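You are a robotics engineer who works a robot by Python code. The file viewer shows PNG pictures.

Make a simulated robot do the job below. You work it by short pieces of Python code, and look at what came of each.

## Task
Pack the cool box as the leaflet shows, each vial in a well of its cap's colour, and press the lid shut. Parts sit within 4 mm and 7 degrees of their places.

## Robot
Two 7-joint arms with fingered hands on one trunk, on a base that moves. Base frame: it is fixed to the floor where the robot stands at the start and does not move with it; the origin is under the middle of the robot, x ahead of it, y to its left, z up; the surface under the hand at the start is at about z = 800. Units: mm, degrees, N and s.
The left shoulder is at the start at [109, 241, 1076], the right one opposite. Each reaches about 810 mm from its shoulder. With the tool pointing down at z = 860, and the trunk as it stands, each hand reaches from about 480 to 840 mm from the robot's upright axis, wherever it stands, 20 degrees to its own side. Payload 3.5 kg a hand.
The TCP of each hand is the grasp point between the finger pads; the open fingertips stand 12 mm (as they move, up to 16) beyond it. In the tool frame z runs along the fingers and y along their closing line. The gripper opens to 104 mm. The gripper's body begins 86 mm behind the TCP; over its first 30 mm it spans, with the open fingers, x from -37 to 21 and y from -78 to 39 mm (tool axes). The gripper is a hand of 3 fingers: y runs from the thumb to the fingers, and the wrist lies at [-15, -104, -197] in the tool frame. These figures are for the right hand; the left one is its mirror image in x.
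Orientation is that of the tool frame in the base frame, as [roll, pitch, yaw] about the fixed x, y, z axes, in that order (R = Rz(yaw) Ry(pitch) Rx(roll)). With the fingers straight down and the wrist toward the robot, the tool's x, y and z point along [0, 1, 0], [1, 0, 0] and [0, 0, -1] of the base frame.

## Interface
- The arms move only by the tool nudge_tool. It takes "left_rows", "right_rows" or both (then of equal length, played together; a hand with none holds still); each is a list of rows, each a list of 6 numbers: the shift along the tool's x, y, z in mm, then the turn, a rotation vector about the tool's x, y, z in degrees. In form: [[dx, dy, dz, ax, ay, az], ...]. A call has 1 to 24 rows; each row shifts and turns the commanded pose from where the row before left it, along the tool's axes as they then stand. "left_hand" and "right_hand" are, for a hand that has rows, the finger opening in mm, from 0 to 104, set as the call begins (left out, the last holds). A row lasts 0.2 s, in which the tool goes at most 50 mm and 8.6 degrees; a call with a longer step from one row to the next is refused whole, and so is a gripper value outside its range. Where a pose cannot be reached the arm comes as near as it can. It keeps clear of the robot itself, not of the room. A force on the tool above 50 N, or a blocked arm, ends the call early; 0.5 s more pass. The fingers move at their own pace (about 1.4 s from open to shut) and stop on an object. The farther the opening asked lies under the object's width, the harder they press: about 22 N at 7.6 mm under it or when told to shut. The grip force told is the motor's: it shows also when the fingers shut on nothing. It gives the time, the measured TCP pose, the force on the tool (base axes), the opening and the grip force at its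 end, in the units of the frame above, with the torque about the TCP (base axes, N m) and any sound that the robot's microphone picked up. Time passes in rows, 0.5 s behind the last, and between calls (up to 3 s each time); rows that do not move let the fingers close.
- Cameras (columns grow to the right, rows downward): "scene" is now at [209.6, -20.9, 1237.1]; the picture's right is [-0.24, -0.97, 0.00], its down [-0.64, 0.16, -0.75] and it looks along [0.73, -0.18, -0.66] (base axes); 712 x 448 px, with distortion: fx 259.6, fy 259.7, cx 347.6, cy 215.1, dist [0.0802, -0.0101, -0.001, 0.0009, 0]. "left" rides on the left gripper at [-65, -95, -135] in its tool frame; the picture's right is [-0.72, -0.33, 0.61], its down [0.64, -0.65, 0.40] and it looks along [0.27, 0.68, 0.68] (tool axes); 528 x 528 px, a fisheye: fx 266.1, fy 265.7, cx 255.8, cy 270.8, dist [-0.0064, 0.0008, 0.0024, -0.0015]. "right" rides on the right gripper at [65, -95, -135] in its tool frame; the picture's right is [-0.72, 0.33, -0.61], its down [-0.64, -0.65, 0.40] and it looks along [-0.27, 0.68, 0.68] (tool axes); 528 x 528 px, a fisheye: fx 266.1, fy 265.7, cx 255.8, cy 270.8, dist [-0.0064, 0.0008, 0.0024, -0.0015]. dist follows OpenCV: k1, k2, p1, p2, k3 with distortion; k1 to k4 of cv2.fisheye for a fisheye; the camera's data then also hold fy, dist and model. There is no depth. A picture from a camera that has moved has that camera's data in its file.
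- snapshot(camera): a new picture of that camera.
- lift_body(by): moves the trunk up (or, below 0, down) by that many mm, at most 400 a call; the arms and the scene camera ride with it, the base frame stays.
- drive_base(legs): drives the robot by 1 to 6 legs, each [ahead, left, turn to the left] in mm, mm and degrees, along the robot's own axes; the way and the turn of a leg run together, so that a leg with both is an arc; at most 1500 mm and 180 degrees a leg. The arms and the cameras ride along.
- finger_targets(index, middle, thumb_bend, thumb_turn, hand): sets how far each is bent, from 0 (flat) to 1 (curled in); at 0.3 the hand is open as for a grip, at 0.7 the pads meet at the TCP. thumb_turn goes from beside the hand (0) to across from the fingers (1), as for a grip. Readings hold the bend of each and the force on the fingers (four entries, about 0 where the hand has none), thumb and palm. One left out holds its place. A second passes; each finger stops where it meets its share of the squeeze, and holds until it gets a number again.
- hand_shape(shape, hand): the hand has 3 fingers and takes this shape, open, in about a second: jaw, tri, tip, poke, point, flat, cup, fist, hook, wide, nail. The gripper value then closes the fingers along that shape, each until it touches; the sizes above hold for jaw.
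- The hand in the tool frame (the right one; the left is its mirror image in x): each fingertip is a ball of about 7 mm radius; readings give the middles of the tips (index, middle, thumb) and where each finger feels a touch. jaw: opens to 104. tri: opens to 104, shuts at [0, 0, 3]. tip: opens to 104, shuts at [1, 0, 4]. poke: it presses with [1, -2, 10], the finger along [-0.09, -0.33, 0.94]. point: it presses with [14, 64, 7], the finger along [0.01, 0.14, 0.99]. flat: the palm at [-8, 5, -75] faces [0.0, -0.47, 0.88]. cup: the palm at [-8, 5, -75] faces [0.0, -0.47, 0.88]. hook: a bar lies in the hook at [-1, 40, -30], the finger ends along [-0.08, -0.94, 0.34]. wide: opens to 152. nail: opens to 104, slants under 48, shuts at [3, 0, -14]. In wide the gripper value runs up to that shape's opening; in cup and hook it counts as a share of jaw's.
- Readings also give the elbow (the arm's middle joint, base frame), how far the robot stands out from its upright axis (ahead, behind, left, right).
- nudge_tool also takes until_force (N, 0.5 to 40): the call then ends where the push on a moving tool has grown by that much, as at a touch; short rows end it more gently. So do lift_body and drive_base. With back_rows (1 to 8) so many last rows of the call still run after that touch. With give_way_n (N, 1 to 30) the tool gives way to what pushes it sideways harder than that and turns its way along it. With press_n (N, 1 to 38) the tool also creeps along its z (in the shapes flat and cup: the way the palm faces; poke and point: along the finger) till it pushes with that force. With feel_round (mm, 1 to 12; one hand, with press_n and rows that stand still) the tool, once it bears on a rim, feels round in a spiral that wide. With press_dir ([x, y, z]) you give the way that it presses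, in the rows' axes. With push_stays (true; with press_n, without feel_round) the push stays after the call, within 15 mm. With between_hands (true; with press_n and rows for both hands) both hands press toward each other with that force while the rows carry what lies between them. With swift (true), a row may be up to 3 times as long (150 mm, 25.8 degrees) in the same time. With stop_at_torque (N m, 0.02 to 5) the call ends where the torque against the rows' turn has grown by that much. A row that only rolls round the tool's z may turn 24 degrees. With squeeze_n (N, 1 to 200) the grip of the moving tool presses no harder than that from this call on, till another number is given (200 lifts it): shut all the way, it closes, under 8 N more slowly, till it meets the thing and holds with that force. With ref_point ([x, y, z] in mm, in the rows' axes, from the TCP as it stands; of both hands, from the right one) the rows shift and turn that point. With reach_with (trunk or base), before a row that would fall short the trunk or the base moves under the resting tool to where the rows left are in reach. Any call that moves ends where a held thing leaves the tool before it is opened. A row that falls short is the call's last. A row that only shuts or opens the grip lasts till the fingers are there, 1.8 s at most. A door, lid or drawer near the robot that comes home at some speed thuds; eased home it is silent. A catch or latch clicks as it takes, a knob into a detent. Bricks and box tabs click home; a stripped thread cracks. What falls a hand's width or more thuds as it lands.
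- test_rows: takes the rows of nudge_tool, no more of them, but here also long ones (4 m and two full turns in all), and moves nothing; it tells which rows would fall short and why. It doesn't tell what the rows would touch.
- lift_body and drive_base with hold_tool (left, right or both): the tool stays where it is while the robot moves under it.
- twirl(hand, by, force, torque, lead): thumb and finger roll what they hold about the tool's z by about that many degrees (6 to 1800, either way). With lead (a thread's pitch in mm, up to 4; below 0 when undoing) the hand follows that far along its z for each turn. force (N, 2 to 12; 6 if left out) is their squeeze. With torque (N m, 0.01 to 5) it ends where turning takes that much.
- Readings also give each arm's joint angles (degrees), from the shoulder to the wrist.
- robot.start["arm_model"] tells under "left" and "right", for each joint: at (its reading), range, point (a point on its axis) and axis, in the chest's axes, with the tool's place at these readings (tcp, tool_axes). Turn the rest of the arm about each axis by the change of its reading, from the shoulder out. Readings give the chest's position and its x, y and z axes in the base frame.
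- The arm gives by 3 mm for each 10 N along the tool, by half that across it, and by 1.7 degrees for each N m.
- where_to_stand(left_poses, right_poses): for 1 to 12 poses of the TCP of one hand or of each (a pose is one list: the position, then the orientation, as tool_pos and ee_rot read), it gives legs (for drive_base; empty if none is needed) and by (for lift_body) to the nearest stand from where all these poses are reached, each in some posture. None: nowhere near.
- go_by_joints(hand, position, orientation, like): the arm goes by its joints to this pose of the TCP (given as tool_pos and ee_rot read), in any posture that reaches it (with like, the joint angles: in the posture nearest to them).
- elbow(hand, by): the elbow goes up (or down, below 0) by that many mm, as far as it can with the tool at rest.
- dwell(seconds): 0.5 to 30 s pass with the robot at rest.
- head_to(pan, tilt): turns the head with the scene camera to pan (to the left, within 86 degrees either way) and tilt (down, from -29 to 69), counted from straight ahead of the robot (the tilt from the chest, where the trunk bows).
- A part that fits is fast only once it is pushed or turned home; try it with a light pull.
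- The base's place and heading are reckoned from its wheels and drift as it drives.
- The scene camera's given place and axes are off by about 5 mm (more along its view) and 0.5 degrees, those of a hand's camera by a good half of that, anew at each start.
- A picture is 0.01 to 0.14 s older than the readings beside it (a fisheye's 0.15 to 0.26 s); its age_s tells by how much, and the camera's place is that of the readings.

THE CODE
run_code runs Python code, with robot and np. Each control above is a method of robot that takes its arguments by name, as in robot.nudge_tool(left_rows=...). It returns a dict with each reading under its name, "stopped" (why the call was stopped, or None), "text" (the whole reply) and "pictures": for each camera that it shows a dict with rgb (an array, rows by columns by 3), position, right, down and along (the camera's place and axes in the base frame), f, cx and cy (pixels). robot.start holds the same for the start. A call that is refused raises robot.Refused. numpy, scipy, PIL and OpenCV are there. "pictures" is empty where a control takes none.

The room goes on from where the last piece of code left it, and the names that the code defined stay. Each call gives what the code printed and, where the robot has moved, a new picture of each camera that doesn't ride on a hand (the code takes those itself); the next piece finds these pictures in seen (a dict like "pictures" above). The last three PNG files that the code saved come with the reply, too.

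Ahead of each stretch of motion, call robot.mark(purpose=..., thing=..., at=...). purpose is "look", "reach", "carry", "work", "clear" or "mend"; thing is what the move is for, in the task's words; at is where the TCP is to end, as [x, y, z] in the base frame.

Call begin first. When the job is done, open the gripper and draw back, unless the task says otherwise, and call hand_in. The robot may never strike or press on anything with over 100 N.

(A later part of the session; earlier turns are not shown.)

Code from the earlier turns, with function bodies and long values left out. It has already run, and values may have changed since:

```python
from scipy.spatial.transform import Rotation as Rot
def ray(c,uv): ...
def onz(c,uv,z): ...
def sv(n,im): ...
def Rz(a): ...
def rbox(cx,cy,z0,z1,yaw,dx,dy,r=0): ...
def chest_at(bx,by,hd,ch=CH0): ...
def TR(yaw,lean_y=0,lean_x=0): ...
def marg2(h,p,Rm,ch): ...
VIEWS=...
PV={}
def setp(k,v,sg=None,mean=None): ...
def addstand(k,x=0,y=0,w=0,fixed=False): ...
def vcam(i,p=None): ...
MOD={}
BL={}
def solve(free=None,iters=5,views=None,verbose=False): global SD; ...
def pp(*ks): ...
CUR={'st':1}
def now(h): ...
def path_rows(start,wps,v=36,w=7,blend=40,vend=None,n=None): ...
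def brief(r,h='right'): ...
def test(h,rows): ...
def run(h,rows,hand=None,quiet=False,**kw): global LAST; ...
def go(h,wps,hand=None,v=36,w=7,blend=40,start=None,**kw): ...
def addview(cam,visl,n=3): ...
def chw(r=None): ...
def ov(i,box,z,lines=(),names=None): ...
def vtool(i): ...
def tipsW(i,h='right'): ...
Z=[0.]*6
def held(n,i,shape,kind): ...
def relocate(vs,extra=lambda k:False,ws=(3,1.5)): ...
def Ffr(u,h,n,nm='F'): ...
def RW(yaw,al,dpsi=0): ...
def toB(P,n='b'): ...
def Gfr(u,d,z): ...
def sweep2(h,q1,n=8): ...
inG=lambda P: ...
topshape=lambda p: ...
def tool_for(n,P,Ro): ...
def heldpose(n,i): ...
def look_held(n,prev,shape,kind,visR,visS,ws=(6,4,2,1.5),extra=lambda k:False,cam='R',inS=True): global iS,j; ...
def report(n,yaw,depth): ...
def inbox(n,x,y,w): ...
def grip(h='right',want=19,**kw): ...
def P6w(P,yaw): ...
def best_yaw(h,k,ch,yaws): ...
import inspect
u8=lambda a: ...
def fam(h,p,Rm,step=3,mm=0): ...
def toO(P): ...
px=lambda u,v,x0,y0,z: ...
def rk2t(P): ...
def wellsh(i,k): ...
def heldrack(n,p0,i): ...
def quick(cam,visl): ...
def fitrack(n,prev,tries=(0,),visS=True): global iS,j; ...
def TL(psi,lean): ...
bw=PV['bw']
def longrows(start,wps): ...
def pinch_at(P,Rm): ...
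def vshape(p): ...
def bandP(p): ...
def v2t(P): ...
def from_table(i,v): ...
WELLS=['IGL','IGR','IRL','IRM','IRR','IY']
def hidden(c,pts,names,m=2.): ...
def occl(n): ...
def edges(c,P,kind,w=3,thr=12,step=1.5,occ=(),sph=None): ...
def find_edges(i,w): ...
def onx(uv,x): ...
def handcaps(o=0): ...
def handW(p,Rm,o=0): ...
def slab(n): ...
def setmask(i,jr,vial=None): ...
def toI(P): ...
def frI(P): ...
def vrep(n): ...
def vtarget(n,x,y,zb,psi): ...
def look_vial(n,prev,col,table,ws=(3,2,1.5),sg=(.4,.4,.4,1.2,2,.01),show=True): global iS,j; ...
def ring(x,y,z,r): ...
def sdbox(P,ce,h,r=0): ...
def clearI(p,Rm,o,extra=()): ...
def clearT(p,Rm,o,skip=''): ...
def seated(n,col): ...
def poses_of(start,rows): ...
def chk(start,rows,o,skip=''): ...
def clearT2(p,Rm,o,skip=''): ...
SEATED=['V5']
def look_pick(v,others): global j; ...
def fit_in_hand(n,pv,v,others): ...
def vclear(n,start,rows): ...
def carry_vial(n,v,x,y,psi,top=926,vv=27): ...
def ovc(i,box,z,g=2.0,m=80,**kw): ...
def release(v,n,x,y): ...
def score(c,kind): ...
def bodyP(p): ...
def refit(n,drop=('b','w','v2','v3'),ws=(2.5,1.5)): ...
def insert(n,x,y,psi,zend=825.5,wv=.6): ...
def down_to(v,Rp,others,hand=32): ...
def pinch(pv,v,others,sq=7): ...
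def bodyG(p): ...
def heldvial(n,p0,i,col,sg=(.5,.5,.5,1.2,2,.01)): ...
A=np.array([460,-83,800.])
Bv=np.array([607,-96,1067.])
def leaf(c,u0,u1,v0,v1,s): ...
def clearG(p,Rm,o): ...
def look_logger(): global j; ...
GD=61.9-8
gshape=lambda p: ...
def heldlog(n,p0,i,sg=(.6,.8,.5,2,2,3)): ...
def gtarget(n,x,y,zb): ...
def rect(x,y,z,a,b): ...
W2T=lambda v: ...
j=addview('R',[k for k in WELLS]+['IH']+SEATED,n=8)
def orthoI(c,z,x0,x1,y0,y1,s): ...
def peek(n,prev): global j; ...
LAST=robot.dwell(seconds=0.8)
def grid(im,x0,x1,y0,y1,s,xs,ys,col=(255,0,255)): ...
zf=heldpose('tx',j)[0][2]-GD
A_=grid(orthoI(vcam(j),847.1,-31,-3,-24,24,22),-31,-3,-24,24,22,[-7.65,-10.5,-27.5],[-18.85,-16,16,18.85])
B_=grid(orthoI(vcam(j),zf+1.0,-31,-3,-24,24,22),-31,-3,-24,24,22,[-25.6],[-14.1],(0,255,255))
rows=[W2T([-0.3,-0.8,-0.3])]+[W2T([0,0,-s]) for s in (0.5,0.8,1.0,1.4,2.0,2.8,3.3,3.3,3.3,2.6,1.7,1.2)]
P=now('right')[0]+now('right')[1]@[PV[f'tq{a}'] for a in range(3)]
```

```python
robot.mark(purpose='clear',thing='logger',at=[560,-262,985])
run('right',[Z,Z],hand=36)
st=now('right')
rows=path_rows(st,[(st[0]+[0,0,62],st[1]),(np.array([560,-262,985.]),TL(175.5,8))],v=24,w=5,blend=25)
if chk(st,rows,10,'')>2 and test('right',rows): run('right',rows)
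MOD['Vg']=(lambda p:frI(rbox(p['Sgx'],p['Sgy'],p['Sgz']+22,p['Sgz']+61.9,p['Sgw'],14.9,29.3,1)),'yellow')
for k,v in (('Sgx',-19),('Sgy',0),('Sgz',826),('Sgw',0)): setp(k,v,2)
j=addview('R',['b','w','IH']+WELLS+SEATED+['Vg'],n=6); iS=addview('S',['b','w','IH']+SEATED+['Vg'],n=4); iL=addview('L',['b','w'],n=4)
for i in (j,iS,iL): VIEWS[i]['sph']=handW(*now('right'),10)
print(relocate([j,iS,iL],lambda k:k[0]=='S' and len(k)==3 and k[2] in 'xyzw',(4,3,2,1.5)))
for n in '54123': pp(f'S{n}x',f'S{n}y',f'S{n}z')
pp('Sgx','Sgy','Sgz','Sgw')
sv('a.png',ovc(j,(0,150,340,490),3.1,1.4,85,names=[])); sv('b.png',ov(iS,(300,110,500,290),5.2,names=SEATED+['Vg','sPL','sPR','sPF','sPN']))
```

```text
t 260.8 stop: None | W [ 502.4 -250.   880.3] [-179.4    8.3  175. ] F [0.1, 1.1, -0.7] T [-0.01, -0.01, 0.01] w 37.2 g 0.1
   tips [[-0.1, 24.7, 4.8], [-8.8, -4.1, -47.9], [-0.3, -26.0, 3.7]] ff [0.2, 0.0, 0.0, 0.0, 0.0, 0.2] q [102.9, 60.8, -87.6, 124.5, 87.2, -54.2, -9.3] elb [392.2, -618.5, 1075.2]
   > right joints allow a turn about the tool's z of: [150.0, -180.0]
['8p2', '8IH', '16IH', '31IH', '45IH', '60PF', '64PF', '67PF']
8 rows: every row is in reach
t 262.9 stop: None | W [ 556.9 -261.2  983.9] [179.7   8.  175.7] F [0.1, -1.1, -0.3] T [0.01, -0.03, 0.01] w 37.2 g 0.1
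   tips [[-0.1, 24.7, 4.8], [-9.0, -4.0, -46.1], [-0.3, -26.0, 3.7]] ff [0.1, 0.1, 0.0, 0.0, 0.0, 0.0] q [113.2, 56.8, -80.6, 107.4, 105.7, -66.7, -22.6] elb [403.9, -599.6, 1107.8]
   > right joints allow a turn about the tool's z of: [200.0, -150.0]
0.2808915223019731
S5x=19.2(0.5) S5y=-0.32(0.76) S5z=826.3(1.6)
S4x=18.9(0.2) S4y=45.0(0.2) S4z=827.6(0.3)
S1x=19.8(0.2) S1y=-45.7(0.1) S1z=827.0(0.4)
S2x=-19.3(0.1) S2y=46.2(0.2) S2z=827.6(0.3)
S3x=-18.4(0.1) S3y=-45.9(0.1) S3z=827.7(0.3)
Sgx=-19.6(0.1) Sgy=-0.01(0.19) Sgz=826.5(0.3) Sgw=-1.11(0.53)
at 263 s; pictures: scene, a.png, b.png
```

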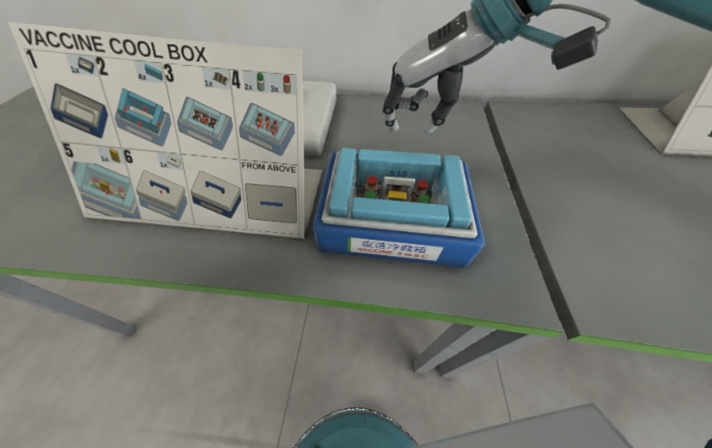

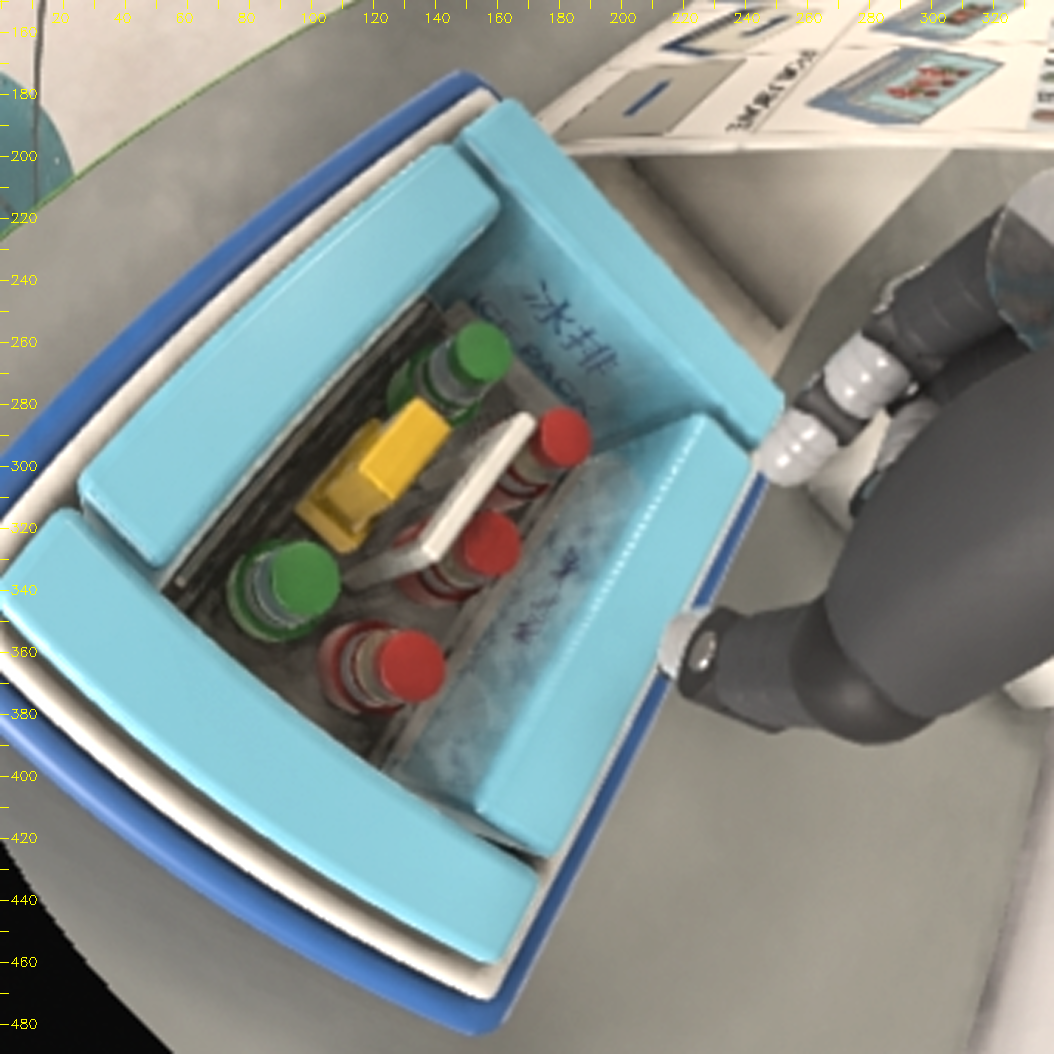

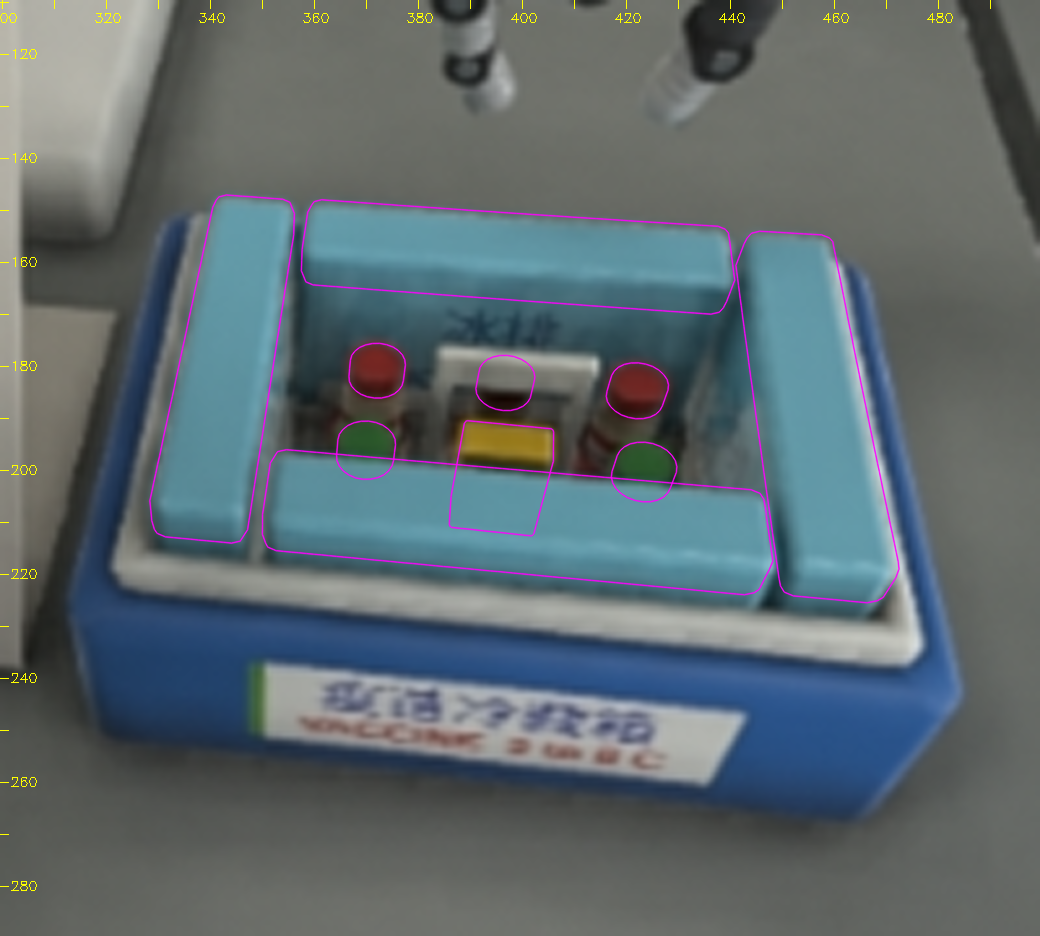

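```python
print([(k,round(float(PV[k]),1)) for k in PV if k[0]=='l' or k[0]=='b' or k[0]=='w'])
print(LAST['chest position'],LAST['robot x, y, heading'],LAST['stands out'],LAST['trunk travel left (down, up)'])
# belly profile from the picture taken beside the first vial
c=vcam(91); b0=np.array([1.7,-210,0]); f=Rz(14.1)@[1,0,0]; l=Rz(14.1)@[0,1,0]
for uv in [(149,186),(175,180),(200,165),(225,135),(260,100),(300,62),(325,45)]:
    o=np.array(c['position']); d=ray(c,np.array(uv,float))
    print(uv,[ (np.round((o+d*((b0+l*s-o)@l)/(d@l)-b0)@f),np.round((o+d*((b0+l*s-o)@l)/(d@l))[2])) for s in (-70,-30,0)])
c=vcam(iS); print('table edge',[np.round(onz(c,np.array(uv,float),800)) for uv in [(100,276),(300,297),(450,318),(555,331)]])
c=vcam(j); print('strut foot',np.round(onz(c,np.array([252,256.]),803)),np.round(onz(c,np.array([204,201.]),803)),np.round(onz(c,np.array([252,268.]),803)))
R3=[i for i in (62,63,70,71) ]
sv('a.png',ov(62,(150,60,400,280),4.5,names=['l','lh']))
```

```text
[('bx', 520.9), ('by', -250.7), ('bw', -4.8), ('bX', 202.5), ('bY', 269.9), ('bH', 82.2), ('br', 10.8), ('wX', 174.8), ('wY', 242.0), ('wH', 88.6), ('wr', 4.5), ('lx', 839.3), ('ly', -0.9), ('lw', -4.7), ('lX', 268.0), ('lY', 203.0), ('lH', 52.2), ('lr', 6.6), ('lhH', 93.3), ('lhX', 118.1), ('lhY', 15.8), ('lhZ', 15.0), ('biasS', -0.1), ('biasR', -0.1), ('biasL', -0.1), ('bH2', 79.3)]
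[86.8, -187.1, 1079.2] [-2.3, -206.4, 14.1] [558.0, 240.0, 534.0, 546.0] [-175.0, 579.0]
(149, 186) [(np.float64(111.0), np.float64(696.0)), (np.float64(92.0), np.float64(655.0)), (np.float64(79.0), np.float64(624.0))]
(175, 180) [(np.float64(153.0), np.float64(747.0)), (np.float64(140.0), np.float64(713.0)), (np.float64(129.0), np.float64(686.0))]
(200, 165) [(np.float64(179.0), np.float64(805.0)), (np.float64(168.0), np.float64(776.0)), (np.float64(160.0), np.float64(755.0))]
(225, 135) [(np.float64(186.0), np.float64(874.0)), (np.float64(177.0), np.float64(853.0)), (np.float64(169.0), np.float64(838.0))]
(260, 100) [(np.float64(198.0), np.float64(947.0)), (np.float64(189.0), np.float64(936.0)), (np.float64(183.0), np.float64(927.0))]
(300, 62) [(np.float64(206.0), np.float64(1021.0)), (np.float64(199.0), np.float64(1017.0)), (np.float64(193.0), np.float64(1015.0))]
(325, 45) [(np.float64(215.0), np.float64(1058.0)), (np.float64(208.0), np.float64(1059.0)), (np.float64(204.0), np.float64(1060.0))]
table edge [array([379., 240., 800.]), array([350., -93., 800.]), array([ 327., -329.,  800.]), array([ 319., -474.,  800.])]
strut foot [649. -12. 803.] [519.   1. 803.] [658. -34. 803.]
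at 263 s; pictures: a.png
```

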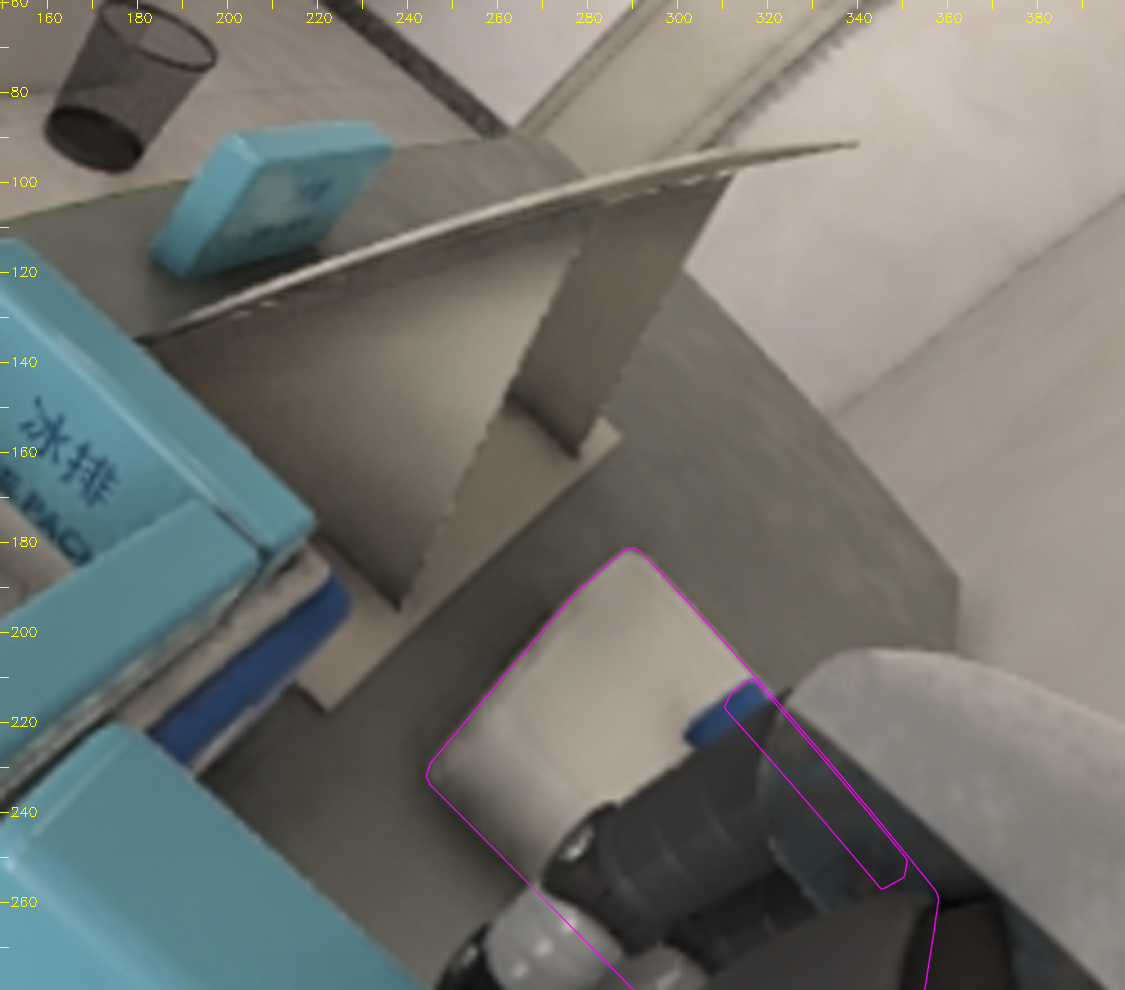

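```python
chN=chw(); bN=np.array([1.7,-210,0.]); hN_=14.1
CHrel=(Rz(-hN_)@(chN[0]-bN),Rz(-hN_)@chN[1]); print(CHrel[0])
def edge_gap(bx,by,hd):
    n=Rz(-5.2)@[1,0,0]; pts=[np.array([bx,by,0])+Rz(hd)@[a,b,0] for a,b in ((170,0),(165,60),(165,-60),(120,130),(120,-130))]
    return min((np.array([350,-93,0])-p)@n for p in pts)
Hc=np.array([PV['lx'],PV['ly'],886.]); Bc=np.array([PV['bx'],PV['by'],882.2+86])
res=[]
for lean in (0,10,15,20,25):
  best=[]
  for bx in range(90,200,15):
    for by in range(-220,40,35):
      for hd in (0,7,14,21,28):
        g=edge_gap(bx,by,hd)
        if g<25: continue
        ch=chest_at(bx,by,hd,CHrel)
        m1=marg2('right',Hc,TL(175.3,lean),ch)
        if m1<12: continue
        m2=marg2('right',Hc+[-10,-30,60],TL(175.3,lean),ch)
        m3=min(marg2('right',Bc+[0,0,dz],TL(265.25,lean),ch) for dz in (0,45)); m4=min(marg2('right',Bc+[0,0,dz],TL(85.25,lean),ch) for dz in (0,45))
        best.append((round(min(m1,m2,max(m3,m4))),round(float(np.hypot(bx-1.7,by+210))),bx,by,hd,round(g),round(m1),round(m2),round(m3),round(m4)))
  print('lean',lean); 
  for b in sorted(best,key=lambda b:-min(b[0],18)*20+b[1]+3*abs(b[4]-14))[:4]: print('   ',b)
```

```text
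[  89.     2.  1079.2]
lean 0
    (19, 133, 120, -150, 28, 52, 26, 41, 19, -117)
    (18, 136, 135, -185, 28, 34, 26, 43, 18, -109)
    (18, 140, 105, -115, 28, 70, 23, 37, 18, -116)
    (19, 164, 135, -115, 21, 38, 24, 39, 19, -117)
lean 10
    (22, 106, 105, -185, 28, 64, 28, 46, 22, -69)
    (23, 107, 90, -150, 28, 82, 29, 44, 23, -80)
    (23, 133, 120, -150, 21, 49, 28, 44, 23, -73)
    (21, 136, 135, -185, 21, 31, 25, 44, 21, -57)
lean 15
    (24, 92, 90, -185, 28, 79, 30, 47, 24, -50)
    (25, 119, 105, -150, 21, 64, 29, 46, 25, -53)
    (23, 121, 120, -185, 21, 46, 27, 45, 23, -37)
    (22, 104, 105, -220, 28, 61, 26, 46, 22, -32)
lean 20
    (25, 106, 105, -185, 21, 61, 27, 45, 25, 1)
    (25, 107, 90, -150, 21, 79, 30, 47, 25, -33)
    (24, 89, 90, -220, 28, 76, 27, 47, 24, 2)
    (26, 133, 120, -150, 14, 48, 26, 39, 26, -22)
lean 25
    (27, 92, 90, -185, 21, 76, 28, 45, 27, 5)
    (27, 119, 105, -150, 14, 63, 27, 39, 27, 4)
    (23, 121, 120, -185, 14, 45, 23, 35, 27, 8)
    (23, 104, 105, -220, 21, 58, 23, 40, 25, 9)
at 263 s; pictures: none, as the robot has not moved
```

```python
for (bx,by,hd,lean) in [(125,-160,18,14),(125,-160,18,16),(128,-155,19,12),(130,-160,20,12)]:
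    ch=chest_at(bx,by,hd,CHrel)
    ms=[marg2('right',p,Rm,ch) for p,Rm in [(Hc,TL(175.3,lean)),(Hc+[0,-10,40],TL(175.3,lean)),(Hc+[-30,-150,110],TL(175.3,lean)),(np.array([770,-300,1000.]),TL(220,lean)),(np.array([700,-270,1005.]),TL(265,lean)),(Bc+[0,0,40],TL(265.25,lean)),(Bc,TL(265.25,lean))]]
    p0,R0_=now('right'); rel=Rz(-hN_)@(p0-bN); pl=Rz(-hN_)@(now('left')[0]-bN); dmin=1e9
    for t in np.linspace(0,1,15):
        b=bN+(np.array([bx,by,0])-bN)*t; h=hN_+(hd-hN_)*t; p=b+Rz(h)@rel; Rm=Rz(h-hN_)@R0_
        S=np.r_[handW(p,Rm,10),[np.r_[p+Rm@np.array(q),r] for q,r in (([0,10,-95],32),([-5,-40,-125],40),([-15,-104,-197],55))]]
        E=np.linspace(A,Bv,30); dmin=min(dmin,(np.linalg.norm(S[:,None,:3]-E[None],axis=2)-S[:,3:]).min())
    print((bx,by,hd,lean),'gap',round(edge_gap(bx,by,hd)),np.round(ms),'hand',np.round(p),'leaflet',round(dmin),'left',np.round(b+Rz(h)@pl))
```

```text
(125, -160, 18, 14) gap 43 [27. 29. 49. 24.  8. 26. 24.] hand [ 682. -173.  984.] leaflet 60 left [ 499.  205. 1170.]
(125, -160, 18, 16) gap 43 [32. 35. 50. 27.  9. 26. 23.] hand [ 682. -173.  984.] leaflet 60 left [ 499.  205. 1170.]
(128, -155, 19, 12) gap 40 [30. 32. 47. 23.  8. 25. 22.] hand [ 686. -159.  984.] leaflet 51 left [ 495.  217. 1170.]
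(130, -160, 20, 12) gap 38 [34. 36. 47. 24.  9. 24. 21.] hand [ 688. -154.  984.] leaflet 49 left [ 491.  218. 1170.]
at 263 s; pictures: none, as the robot has not moved
```

```python
d=Rz(-(14.1+19)/2)@[128-1.7,-157+210,0]; print(d)
robot.mark(purpose='reach',thing='lid',at=[839,-1,889])
LAST=robot.drive_base(legs=[[float(d[0]),float(d[1]),4.9]]); brief(LAST); print(LAST['robot x, y, heading'],LAST['chest position'],LAST['stands out'])
```

```text
[136.2  14.8   0. ]
t 264.6 stop: None | W [ 686.7 -161.1  984.9] [ 179.6    8.1 -179.5] F [0.1, -0.3, 0.0] T [0.01, -0.03, -0.03] w 37.2 g 0.2
   tips [[-0.1, 24.7, 4.8], [-9.0, -4.0, -46.1], [-0.3, -26.0, 3.7]] ff [0.0, 0.0, 0.1, 0.0, 0.0, 0.1] q [113.1, 56.8, -80.6, 107.4, 105.7, -66.6, -22.6] elb [561.1, -514.9, 1105.3]
[127.0, -157.3, 18.7] [211.5, -128.5, 1079.7] [558.0, 240.0, 534.0, 546.0]
at 265 s; pictures: scene
```

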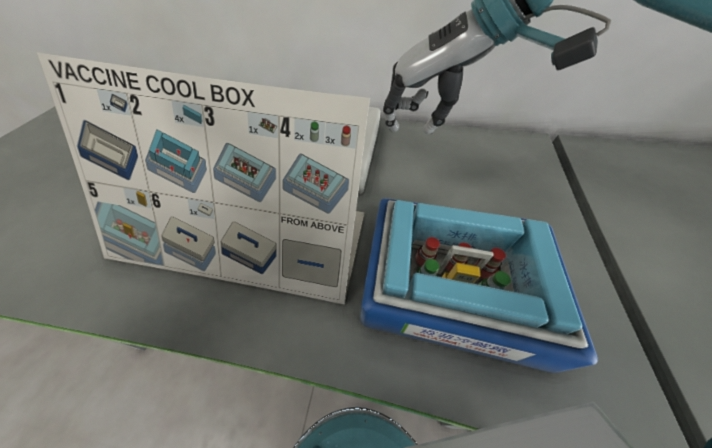

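```python
addstand(3,PV['st2x'],PV['st2y'],PV['st2w']); CUR['st']=3
iS=addview('S',['b','w','IH','Vg']+SEATED,n=4); j=addview('R',['b','w','l','lh','Vg']+SEATED,n=4); iL=addview('L',['b','w','l','lh'],n=4)
for i in (iS,j,iL): VIEWS[i]['sph']=handW(*now('right'),10)
print(relocate([iS,j,iL],lambda k:k[:3]=='st3',(7,5,3,2,1.5))); pp('st3x','st3y','st3w'); print(vtool(j)[0]-now('right')[0])
sv('a.png',ov(j,(0,0,528,528),2)); sv('b.png',ov(iS,(330,160,630,400),3.5)); sv('c.png',ov(iL,(200,0,528,330),3))
```

```text
0.34967683974527936
st3x=0.07(0.46) st3y=1.88(0.44) st3w=0.10(0.05)
[ 0.7 -0.2  0.5]
at 265 s; pictures: a.png, b.png, c.png
```

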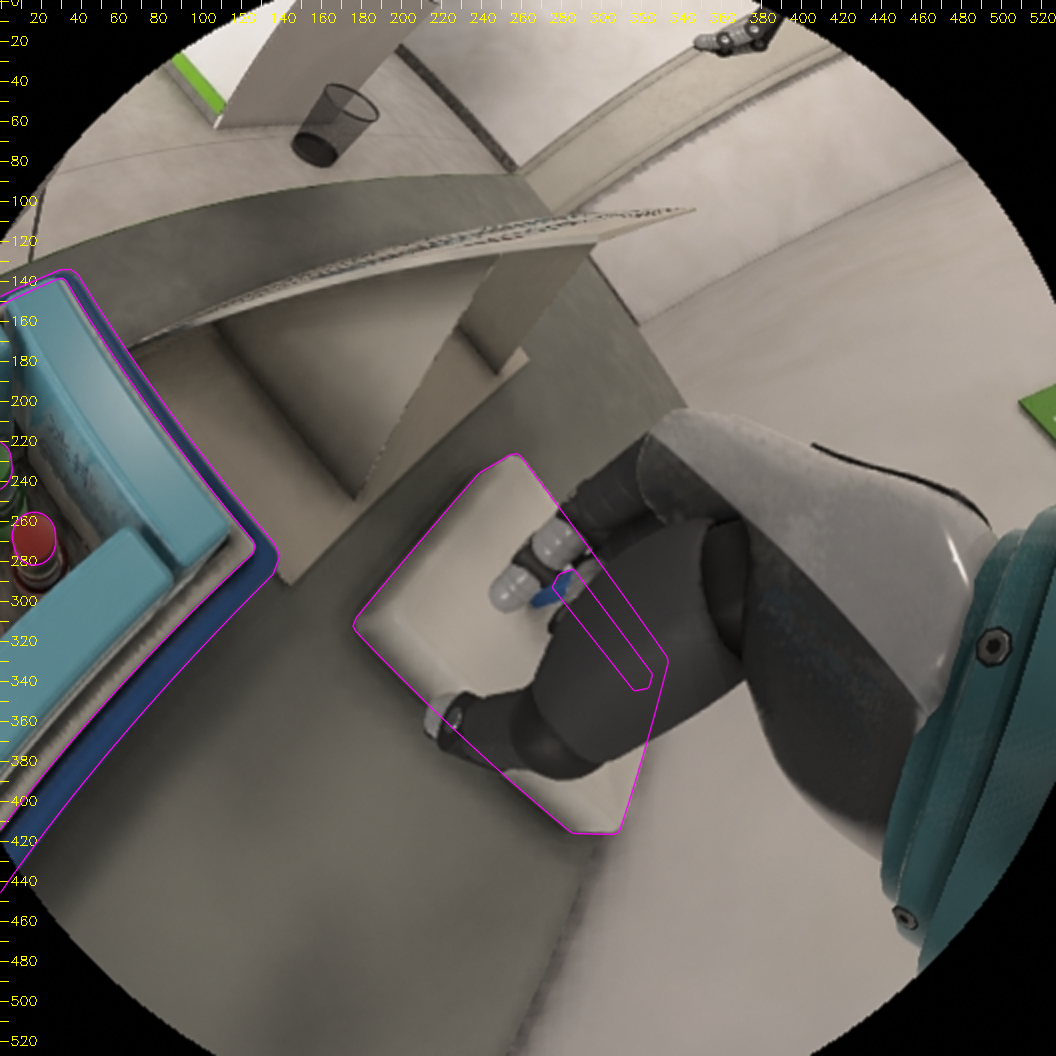

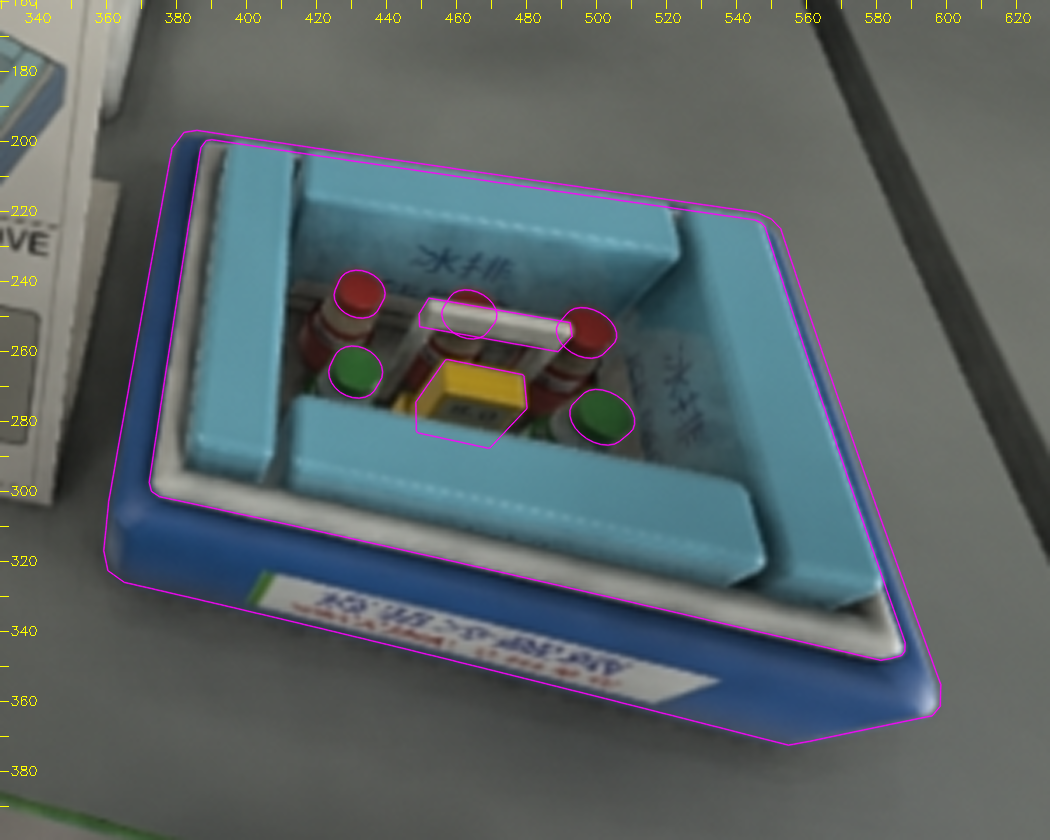

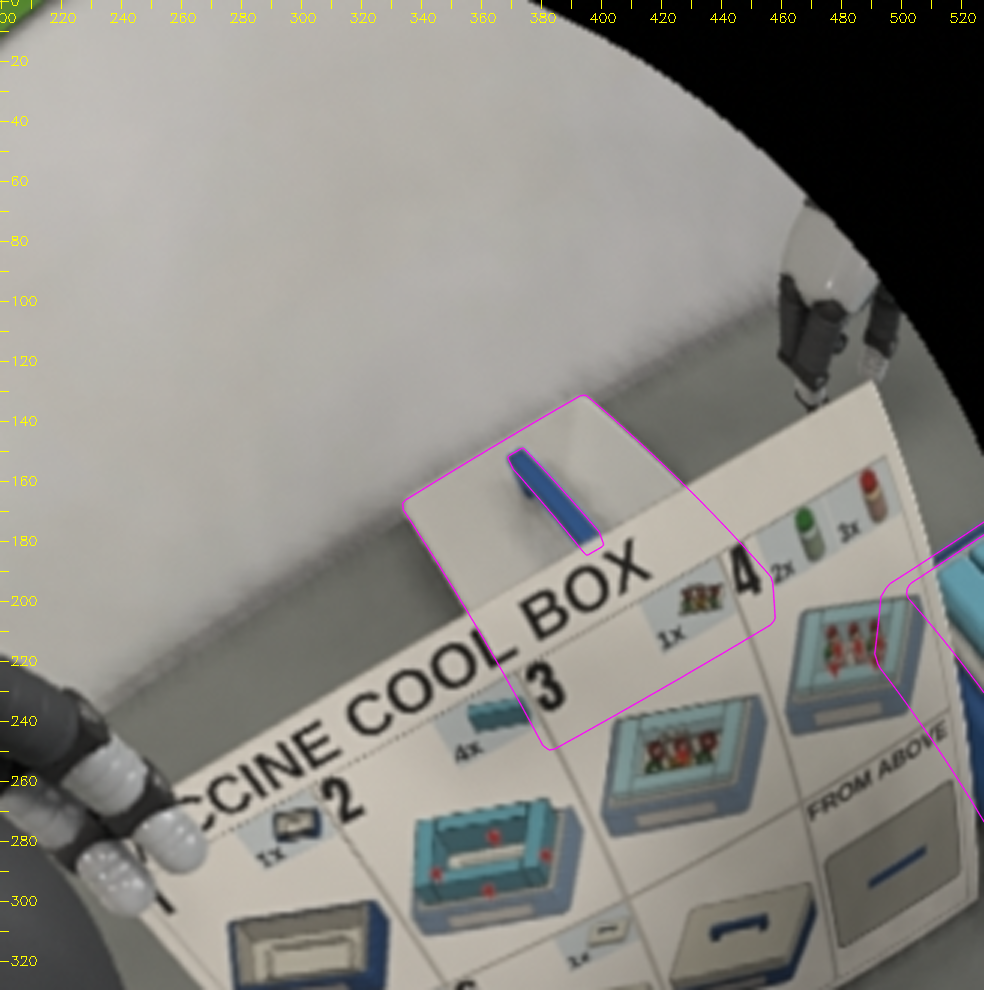

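```python
Rp=TL(180+PV['lw'],12); Hc=np.array([PV['lx'],PV['ly'],800+PV['lhH']-PV['lhZ']/2]); print(Hc)
JC=np.array([-1.0,-0.5,3.4]); pg=Hc-Rp@JC
st=now('right')
Rl=TL(270+bw,12); Bc=np.array([PV['bx'],PV['by'],882.2+Hc[2]-800]); plid=Bc-Rl@JC
chain=[(pg+[0,0,55],Rp),(pg,Rp),(pg+[-3,-10,45],Rp),(np.array([805,-170,1000.]),TL(178,12)),(np.array([770,-295,1015.]),TL(205,12)),(np.array([680,-295,1015.]),TL(248,12)),(np.array([600,-268,1012.]),Rl),(plid+[0,0,42],Rl),(plid,Rl)]
ok=test('right',longrows(st,chain))
if ok:
    go('right',[(pg+[-20,-25,75],Rp),(pg+[0,0,52],Rp)],v=32,w=5,blend=30)
    LAST=robot.hand_shape(shape='jaw',hand='right'); brief(LAST)
```

```text
[839.3  -0.9 885.8]
9 rows: every row is in reach
10 rows: every row is in reach
t 267.1 stop: None | W [838.8  -0.7 941.7] [179.7  11.8 175.4] F [0.4, 0.1, 0.1] T [-0.03, 0.01, -0.05] w 37.2 g 0.1
   tips [[-0.1, 24.7, 4.8], [-9.0, -4.0, -46.1], [-0.3, -26.0, 3.7]] ff [0.1, 0.1, 0.1, 0.0, 0.0, 0.0] q [107.6, 14.8, -81.1, 46.2, 99.5, -62.7, -41.4] elb [605.7, -298.5, 1094.2]
   > right joints allow a turn about the tool's z of: [130.0, -10.0]
t 268.0 stop: None | W [838.6  -0.6 942. ] [179.8  11.8 175.4] F [0.7, 1.2, -0.4] T [0.01, 0.01, 0.0] w 96.3 g 0.1
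   tips [[4.7, 55.9, 3.1], [-11.1, 51.0, 4.2], [0.2, -57.8, 2.1]] ff [0.0, 0.0, 0.0, 0.1, 0.0, 0.0] q [107.7, 14.9, -81.2, 46.4, 99.4, -62.6, -41.2] elb [605.7, -298.5, 1094.2]
at 269 s; pictures: scene
```

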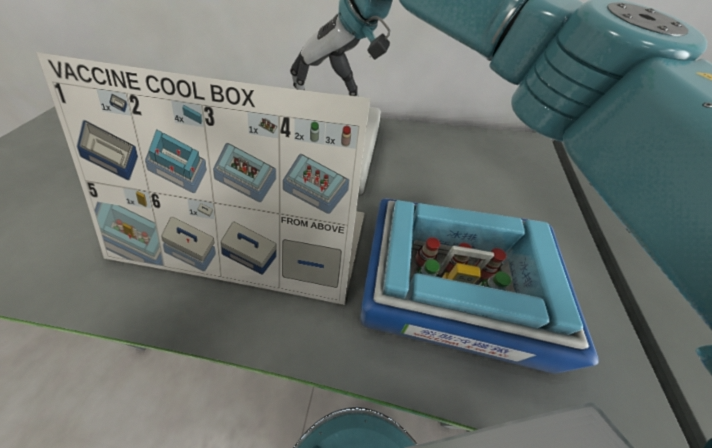

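```python
j=addview('R',['l','lh'],n=4); VIEWS[j]['sph']=handW(*now('right'),42)
print(relocate([j],ws=(4,2,1.5))); print(vtool(j)[0]-now('right')[0],{k[1]:len(v[0]) for k,v in BL.items() if k[0]==j})
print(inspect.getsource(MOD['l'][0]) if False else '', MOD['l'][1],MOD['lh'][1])
sv('a.png',ov(j,(0,0,528,528),2)); sv('b.png',ovc(j,(120,230,330,440),5,1.4,110,names=['lh']))
```

```text
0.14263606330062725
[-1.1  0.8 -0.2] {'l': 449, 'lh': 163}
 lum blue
at 273 s; pictures: a.png, b.png
```

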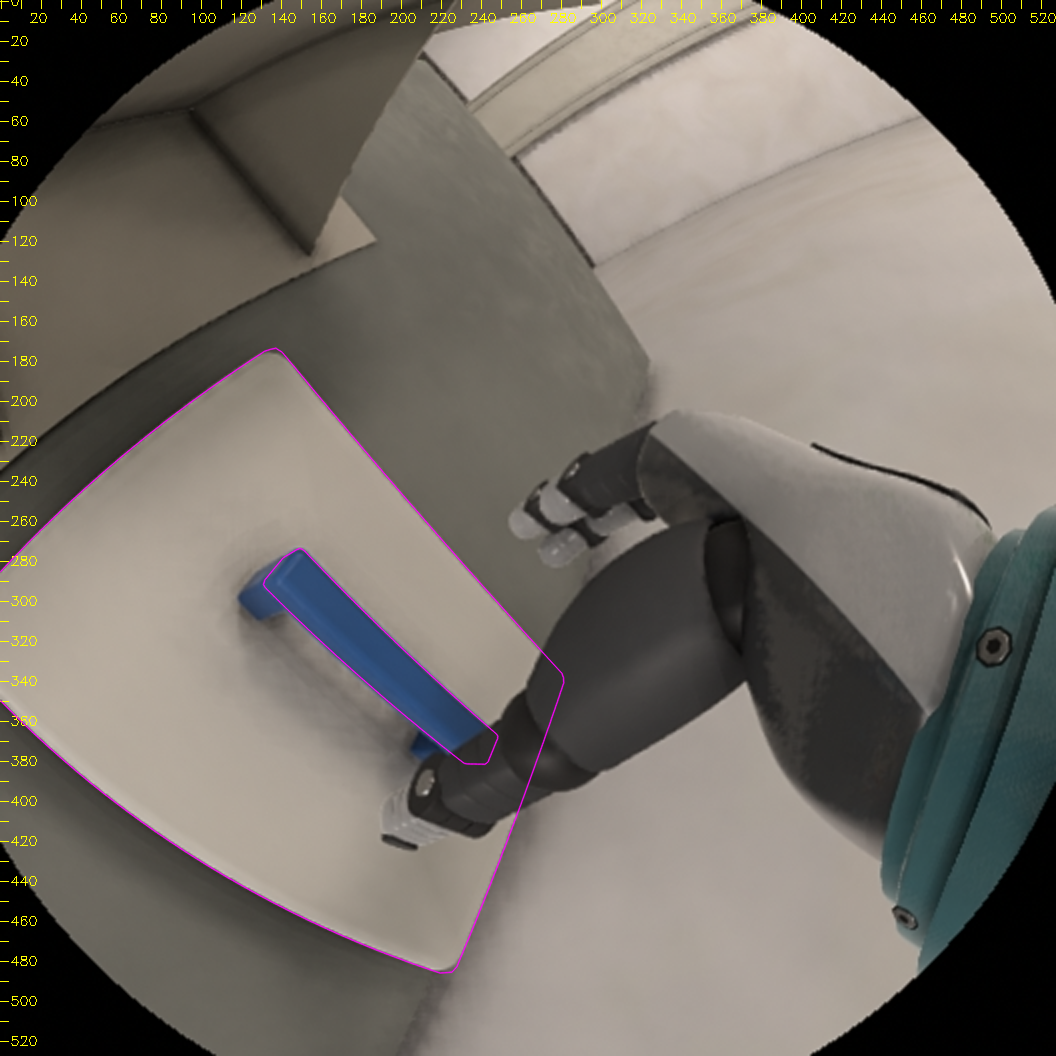

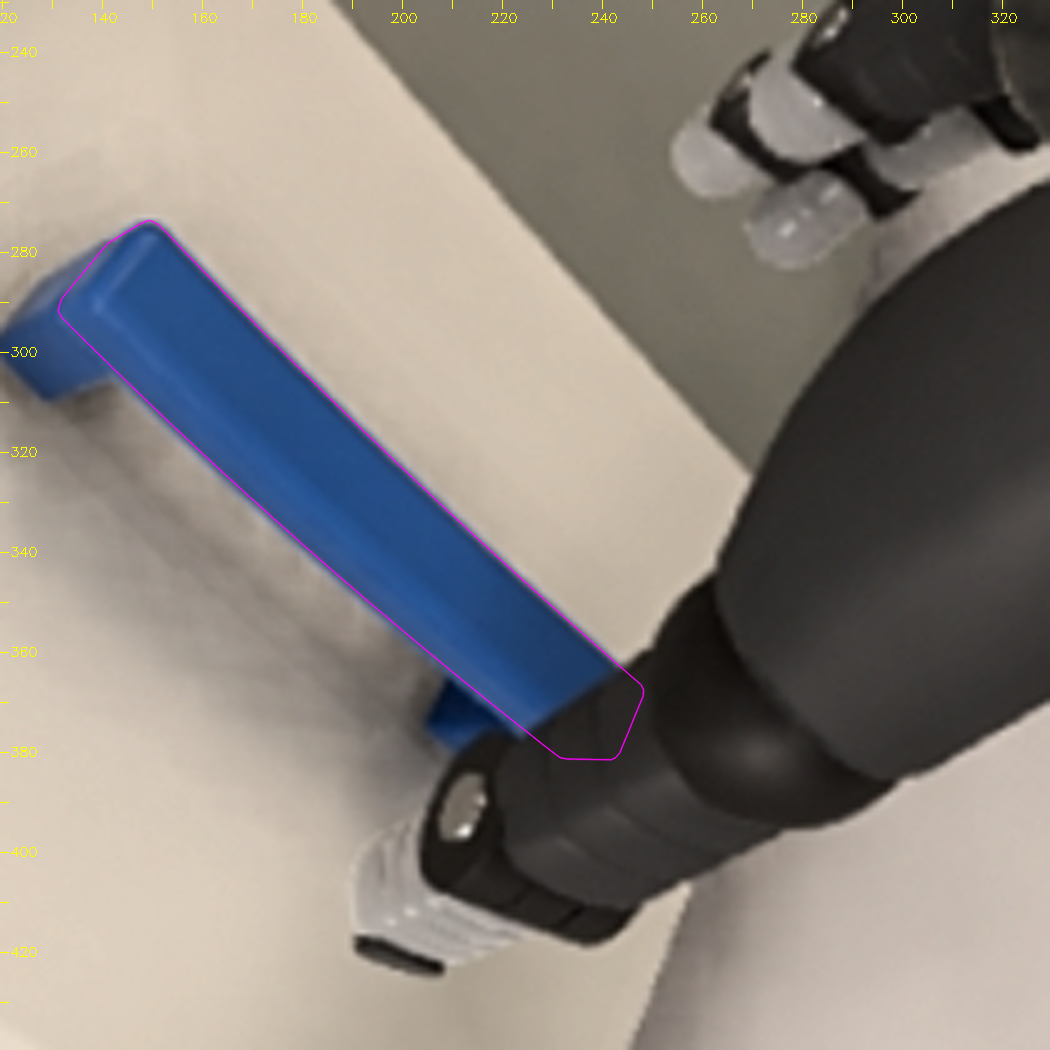

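```python
pg=Hc-[0,0,1.0]-Rp@JC
go('right',[(pg,Rp)],hand=36,v=13,w=3,start=vtool(j))
j=addview('R',['l','lh'],n=3); VIEWS[j]['sph']=handW(*now('right'),10); relocate([j],ws=(3,2,1.5)); print(vtool(j)[0]-now('right')[0])
def toL(P): return (np.array(P,float)-[PV['lx'],PV['ly'],0])@Rz(PV['lw'])
print([np.round(toL(t),1) for t in tipsW(j)])
sv('a.png',ov(j,(0,100,400,528),2.5))
```

```text
7 rows: every row is in reach
t 277.0 stop: None | W [839.7   0.2 886.5] [-179.8   12.1  175. ] F [0.2, 0.7, 0.0] T [0.03, -0.01, 0.03] w 35.7 g 0.1
   tips [[6.6, 22.4, 3.9], [-10.1, 24.4, 4.1], [-0.4, -23.6, 3.1]] ff [0.1, 0.0, 0.0, 0.1, 0.0, 0.0] q [103.8, 16.2, -85.1, 49.2, 99.2, -56.4, -40.8] elb [610.1, -305.8, 1069.3]
   > right joints allow a turn about the tool's z of: [130.0, -10.0]
[-1.5 -0.5  0.8]
[array([ -6.6,  22.8, 882.1]), array([  9.8,  24.7, 885.4]), array([ -0.2, -23.2, 884.5])]
at 277 s; pictures: scene, a.png
```

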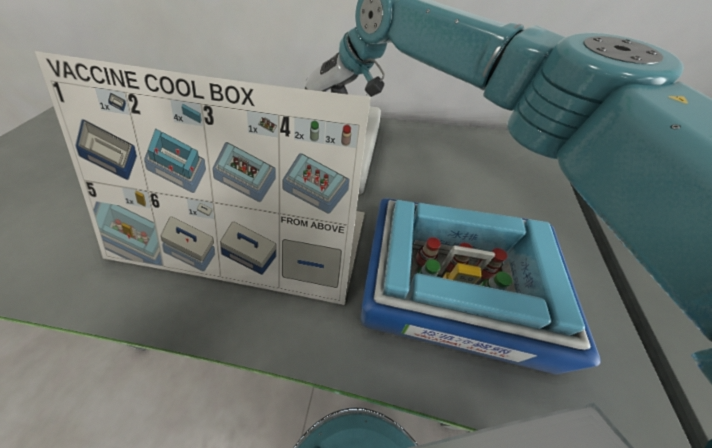

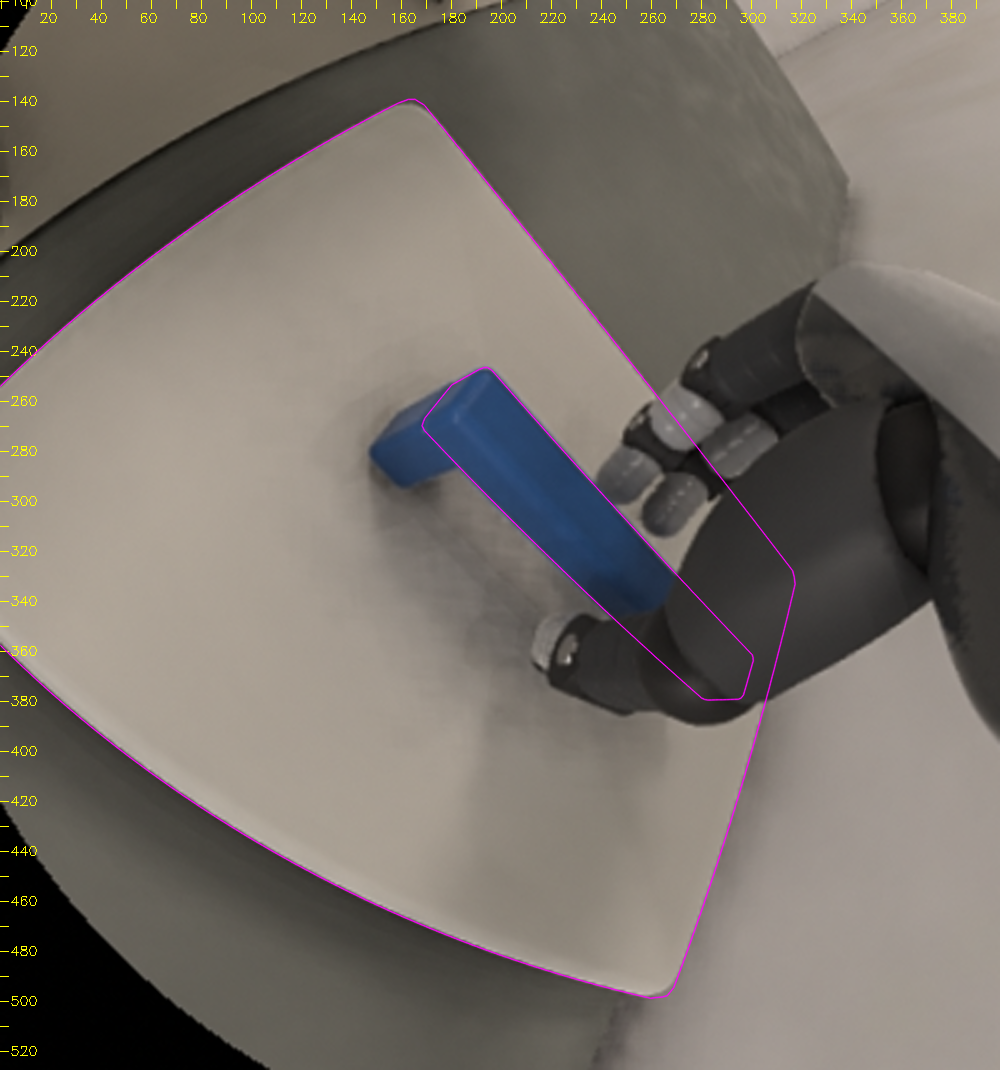

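```python
Rm=now('right')[1]
run('right',[list(map(float,Rm.T@[0,-0.3,1.0]))+[0,0,0],Z,Z,Z],hand=0,squeeze_n=14)
if LAST['right_finger_force']<12.5: run('right',[Z,Z])
HZ=Hc[2]-800
def l2t(P): P=np.asarray(P,float); return np.stack([-P[...,0],P[...,1],HZ-P[...,2]],-1)
lidsh=lambda p:l2t(rbox(0,0,0,p['lH'],0,p['lX'],p['lY'],p['lr'])); barsh=lambda p:l2t(rbox(0,0,p['lhH']-p['lhZ'],p['lhH'],0,p['lhX'],p['lhY'],3))
postsh=lambda p:l2t(rbox(-p['lhX']/2+p['lpX']/2,0,p['lH'],p['lhH'],0,p['lpX'],p['lhY'],1.5)); setp('lpX',15,3)
def heldlid(n,p0,i,sg=(1.5,1.5,1.5,3,3,5)):
    for k in range(6): setp(f'{n}{k}',p0[k],sg[k])
    MOD[n+'l']=held(n,i,lidsh,'lum'); MOD[n+'h']=held(n,i,barsh,'blue'); MOD[n+'p']=held(n,i,postsh,'blue')
j=addview('R',[],n=3); p,Rm=now('right'); p0=list(np.r_[Rm.T@(Hc-p),np.degrees(Rot.from_matrix(Rm.T@TR(180+PV['lw'])).as_rotvec())]); print(np.round(p0,1))
heldlid('xa',p0,j); VIEWS[j]['vis']=['xal','xah']; VIEWS[j]['sph']=handW(*vtool(j),0)
for w in (6,4,2,1.5): find_edges(j,w); solve(lambda k:k[:-1]=='xa',3,views=[j])
pp(*[f'xa{k}' for k in range(6)]); sv('a.png',ov(j,(0,100,400,528),2.5,names=['xal','xah','xap']))
```

```text
t 278.4 stop: None | W [838.5   0.1 888.3] [-179.8   12.1  175.1] F [0.1, 0.0, 0.9] T [-0.01, 0.0, 0.07] w 13.1 g 14.4
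   tips [[6.3, 13.2, 3.7], [-10.8, 13.2, 3.8], [-0.1, -16.6, 3.2]] ff [2.5, 2.7, 0.0, 0.0, 5.2, 0.0] q [103.9, 16.1, -85.1, 49.2, 99.2, -56.6, -40.8] elb [612.4, -306.4, 1071.8]
   > right_touch: [[6.1, 7.8, 3.5], [-11.7, 7.9, 4.1], [0.2, -9.5, 3.2]]
   > right joints allow a turn about the tool's z of: [130.0, -10.0]
[-0.3 -0.9  2.7 -0.2 12.1 -0.2]
xa0=-0.82(0.13) xa1=-0.87(0.09) xa2=3.11(0.11) xa3=0.13(0.09) xa4=12.2(0.1) xa5=-0.12(0.07)
at 278 s; pictures: scene, a.png
```

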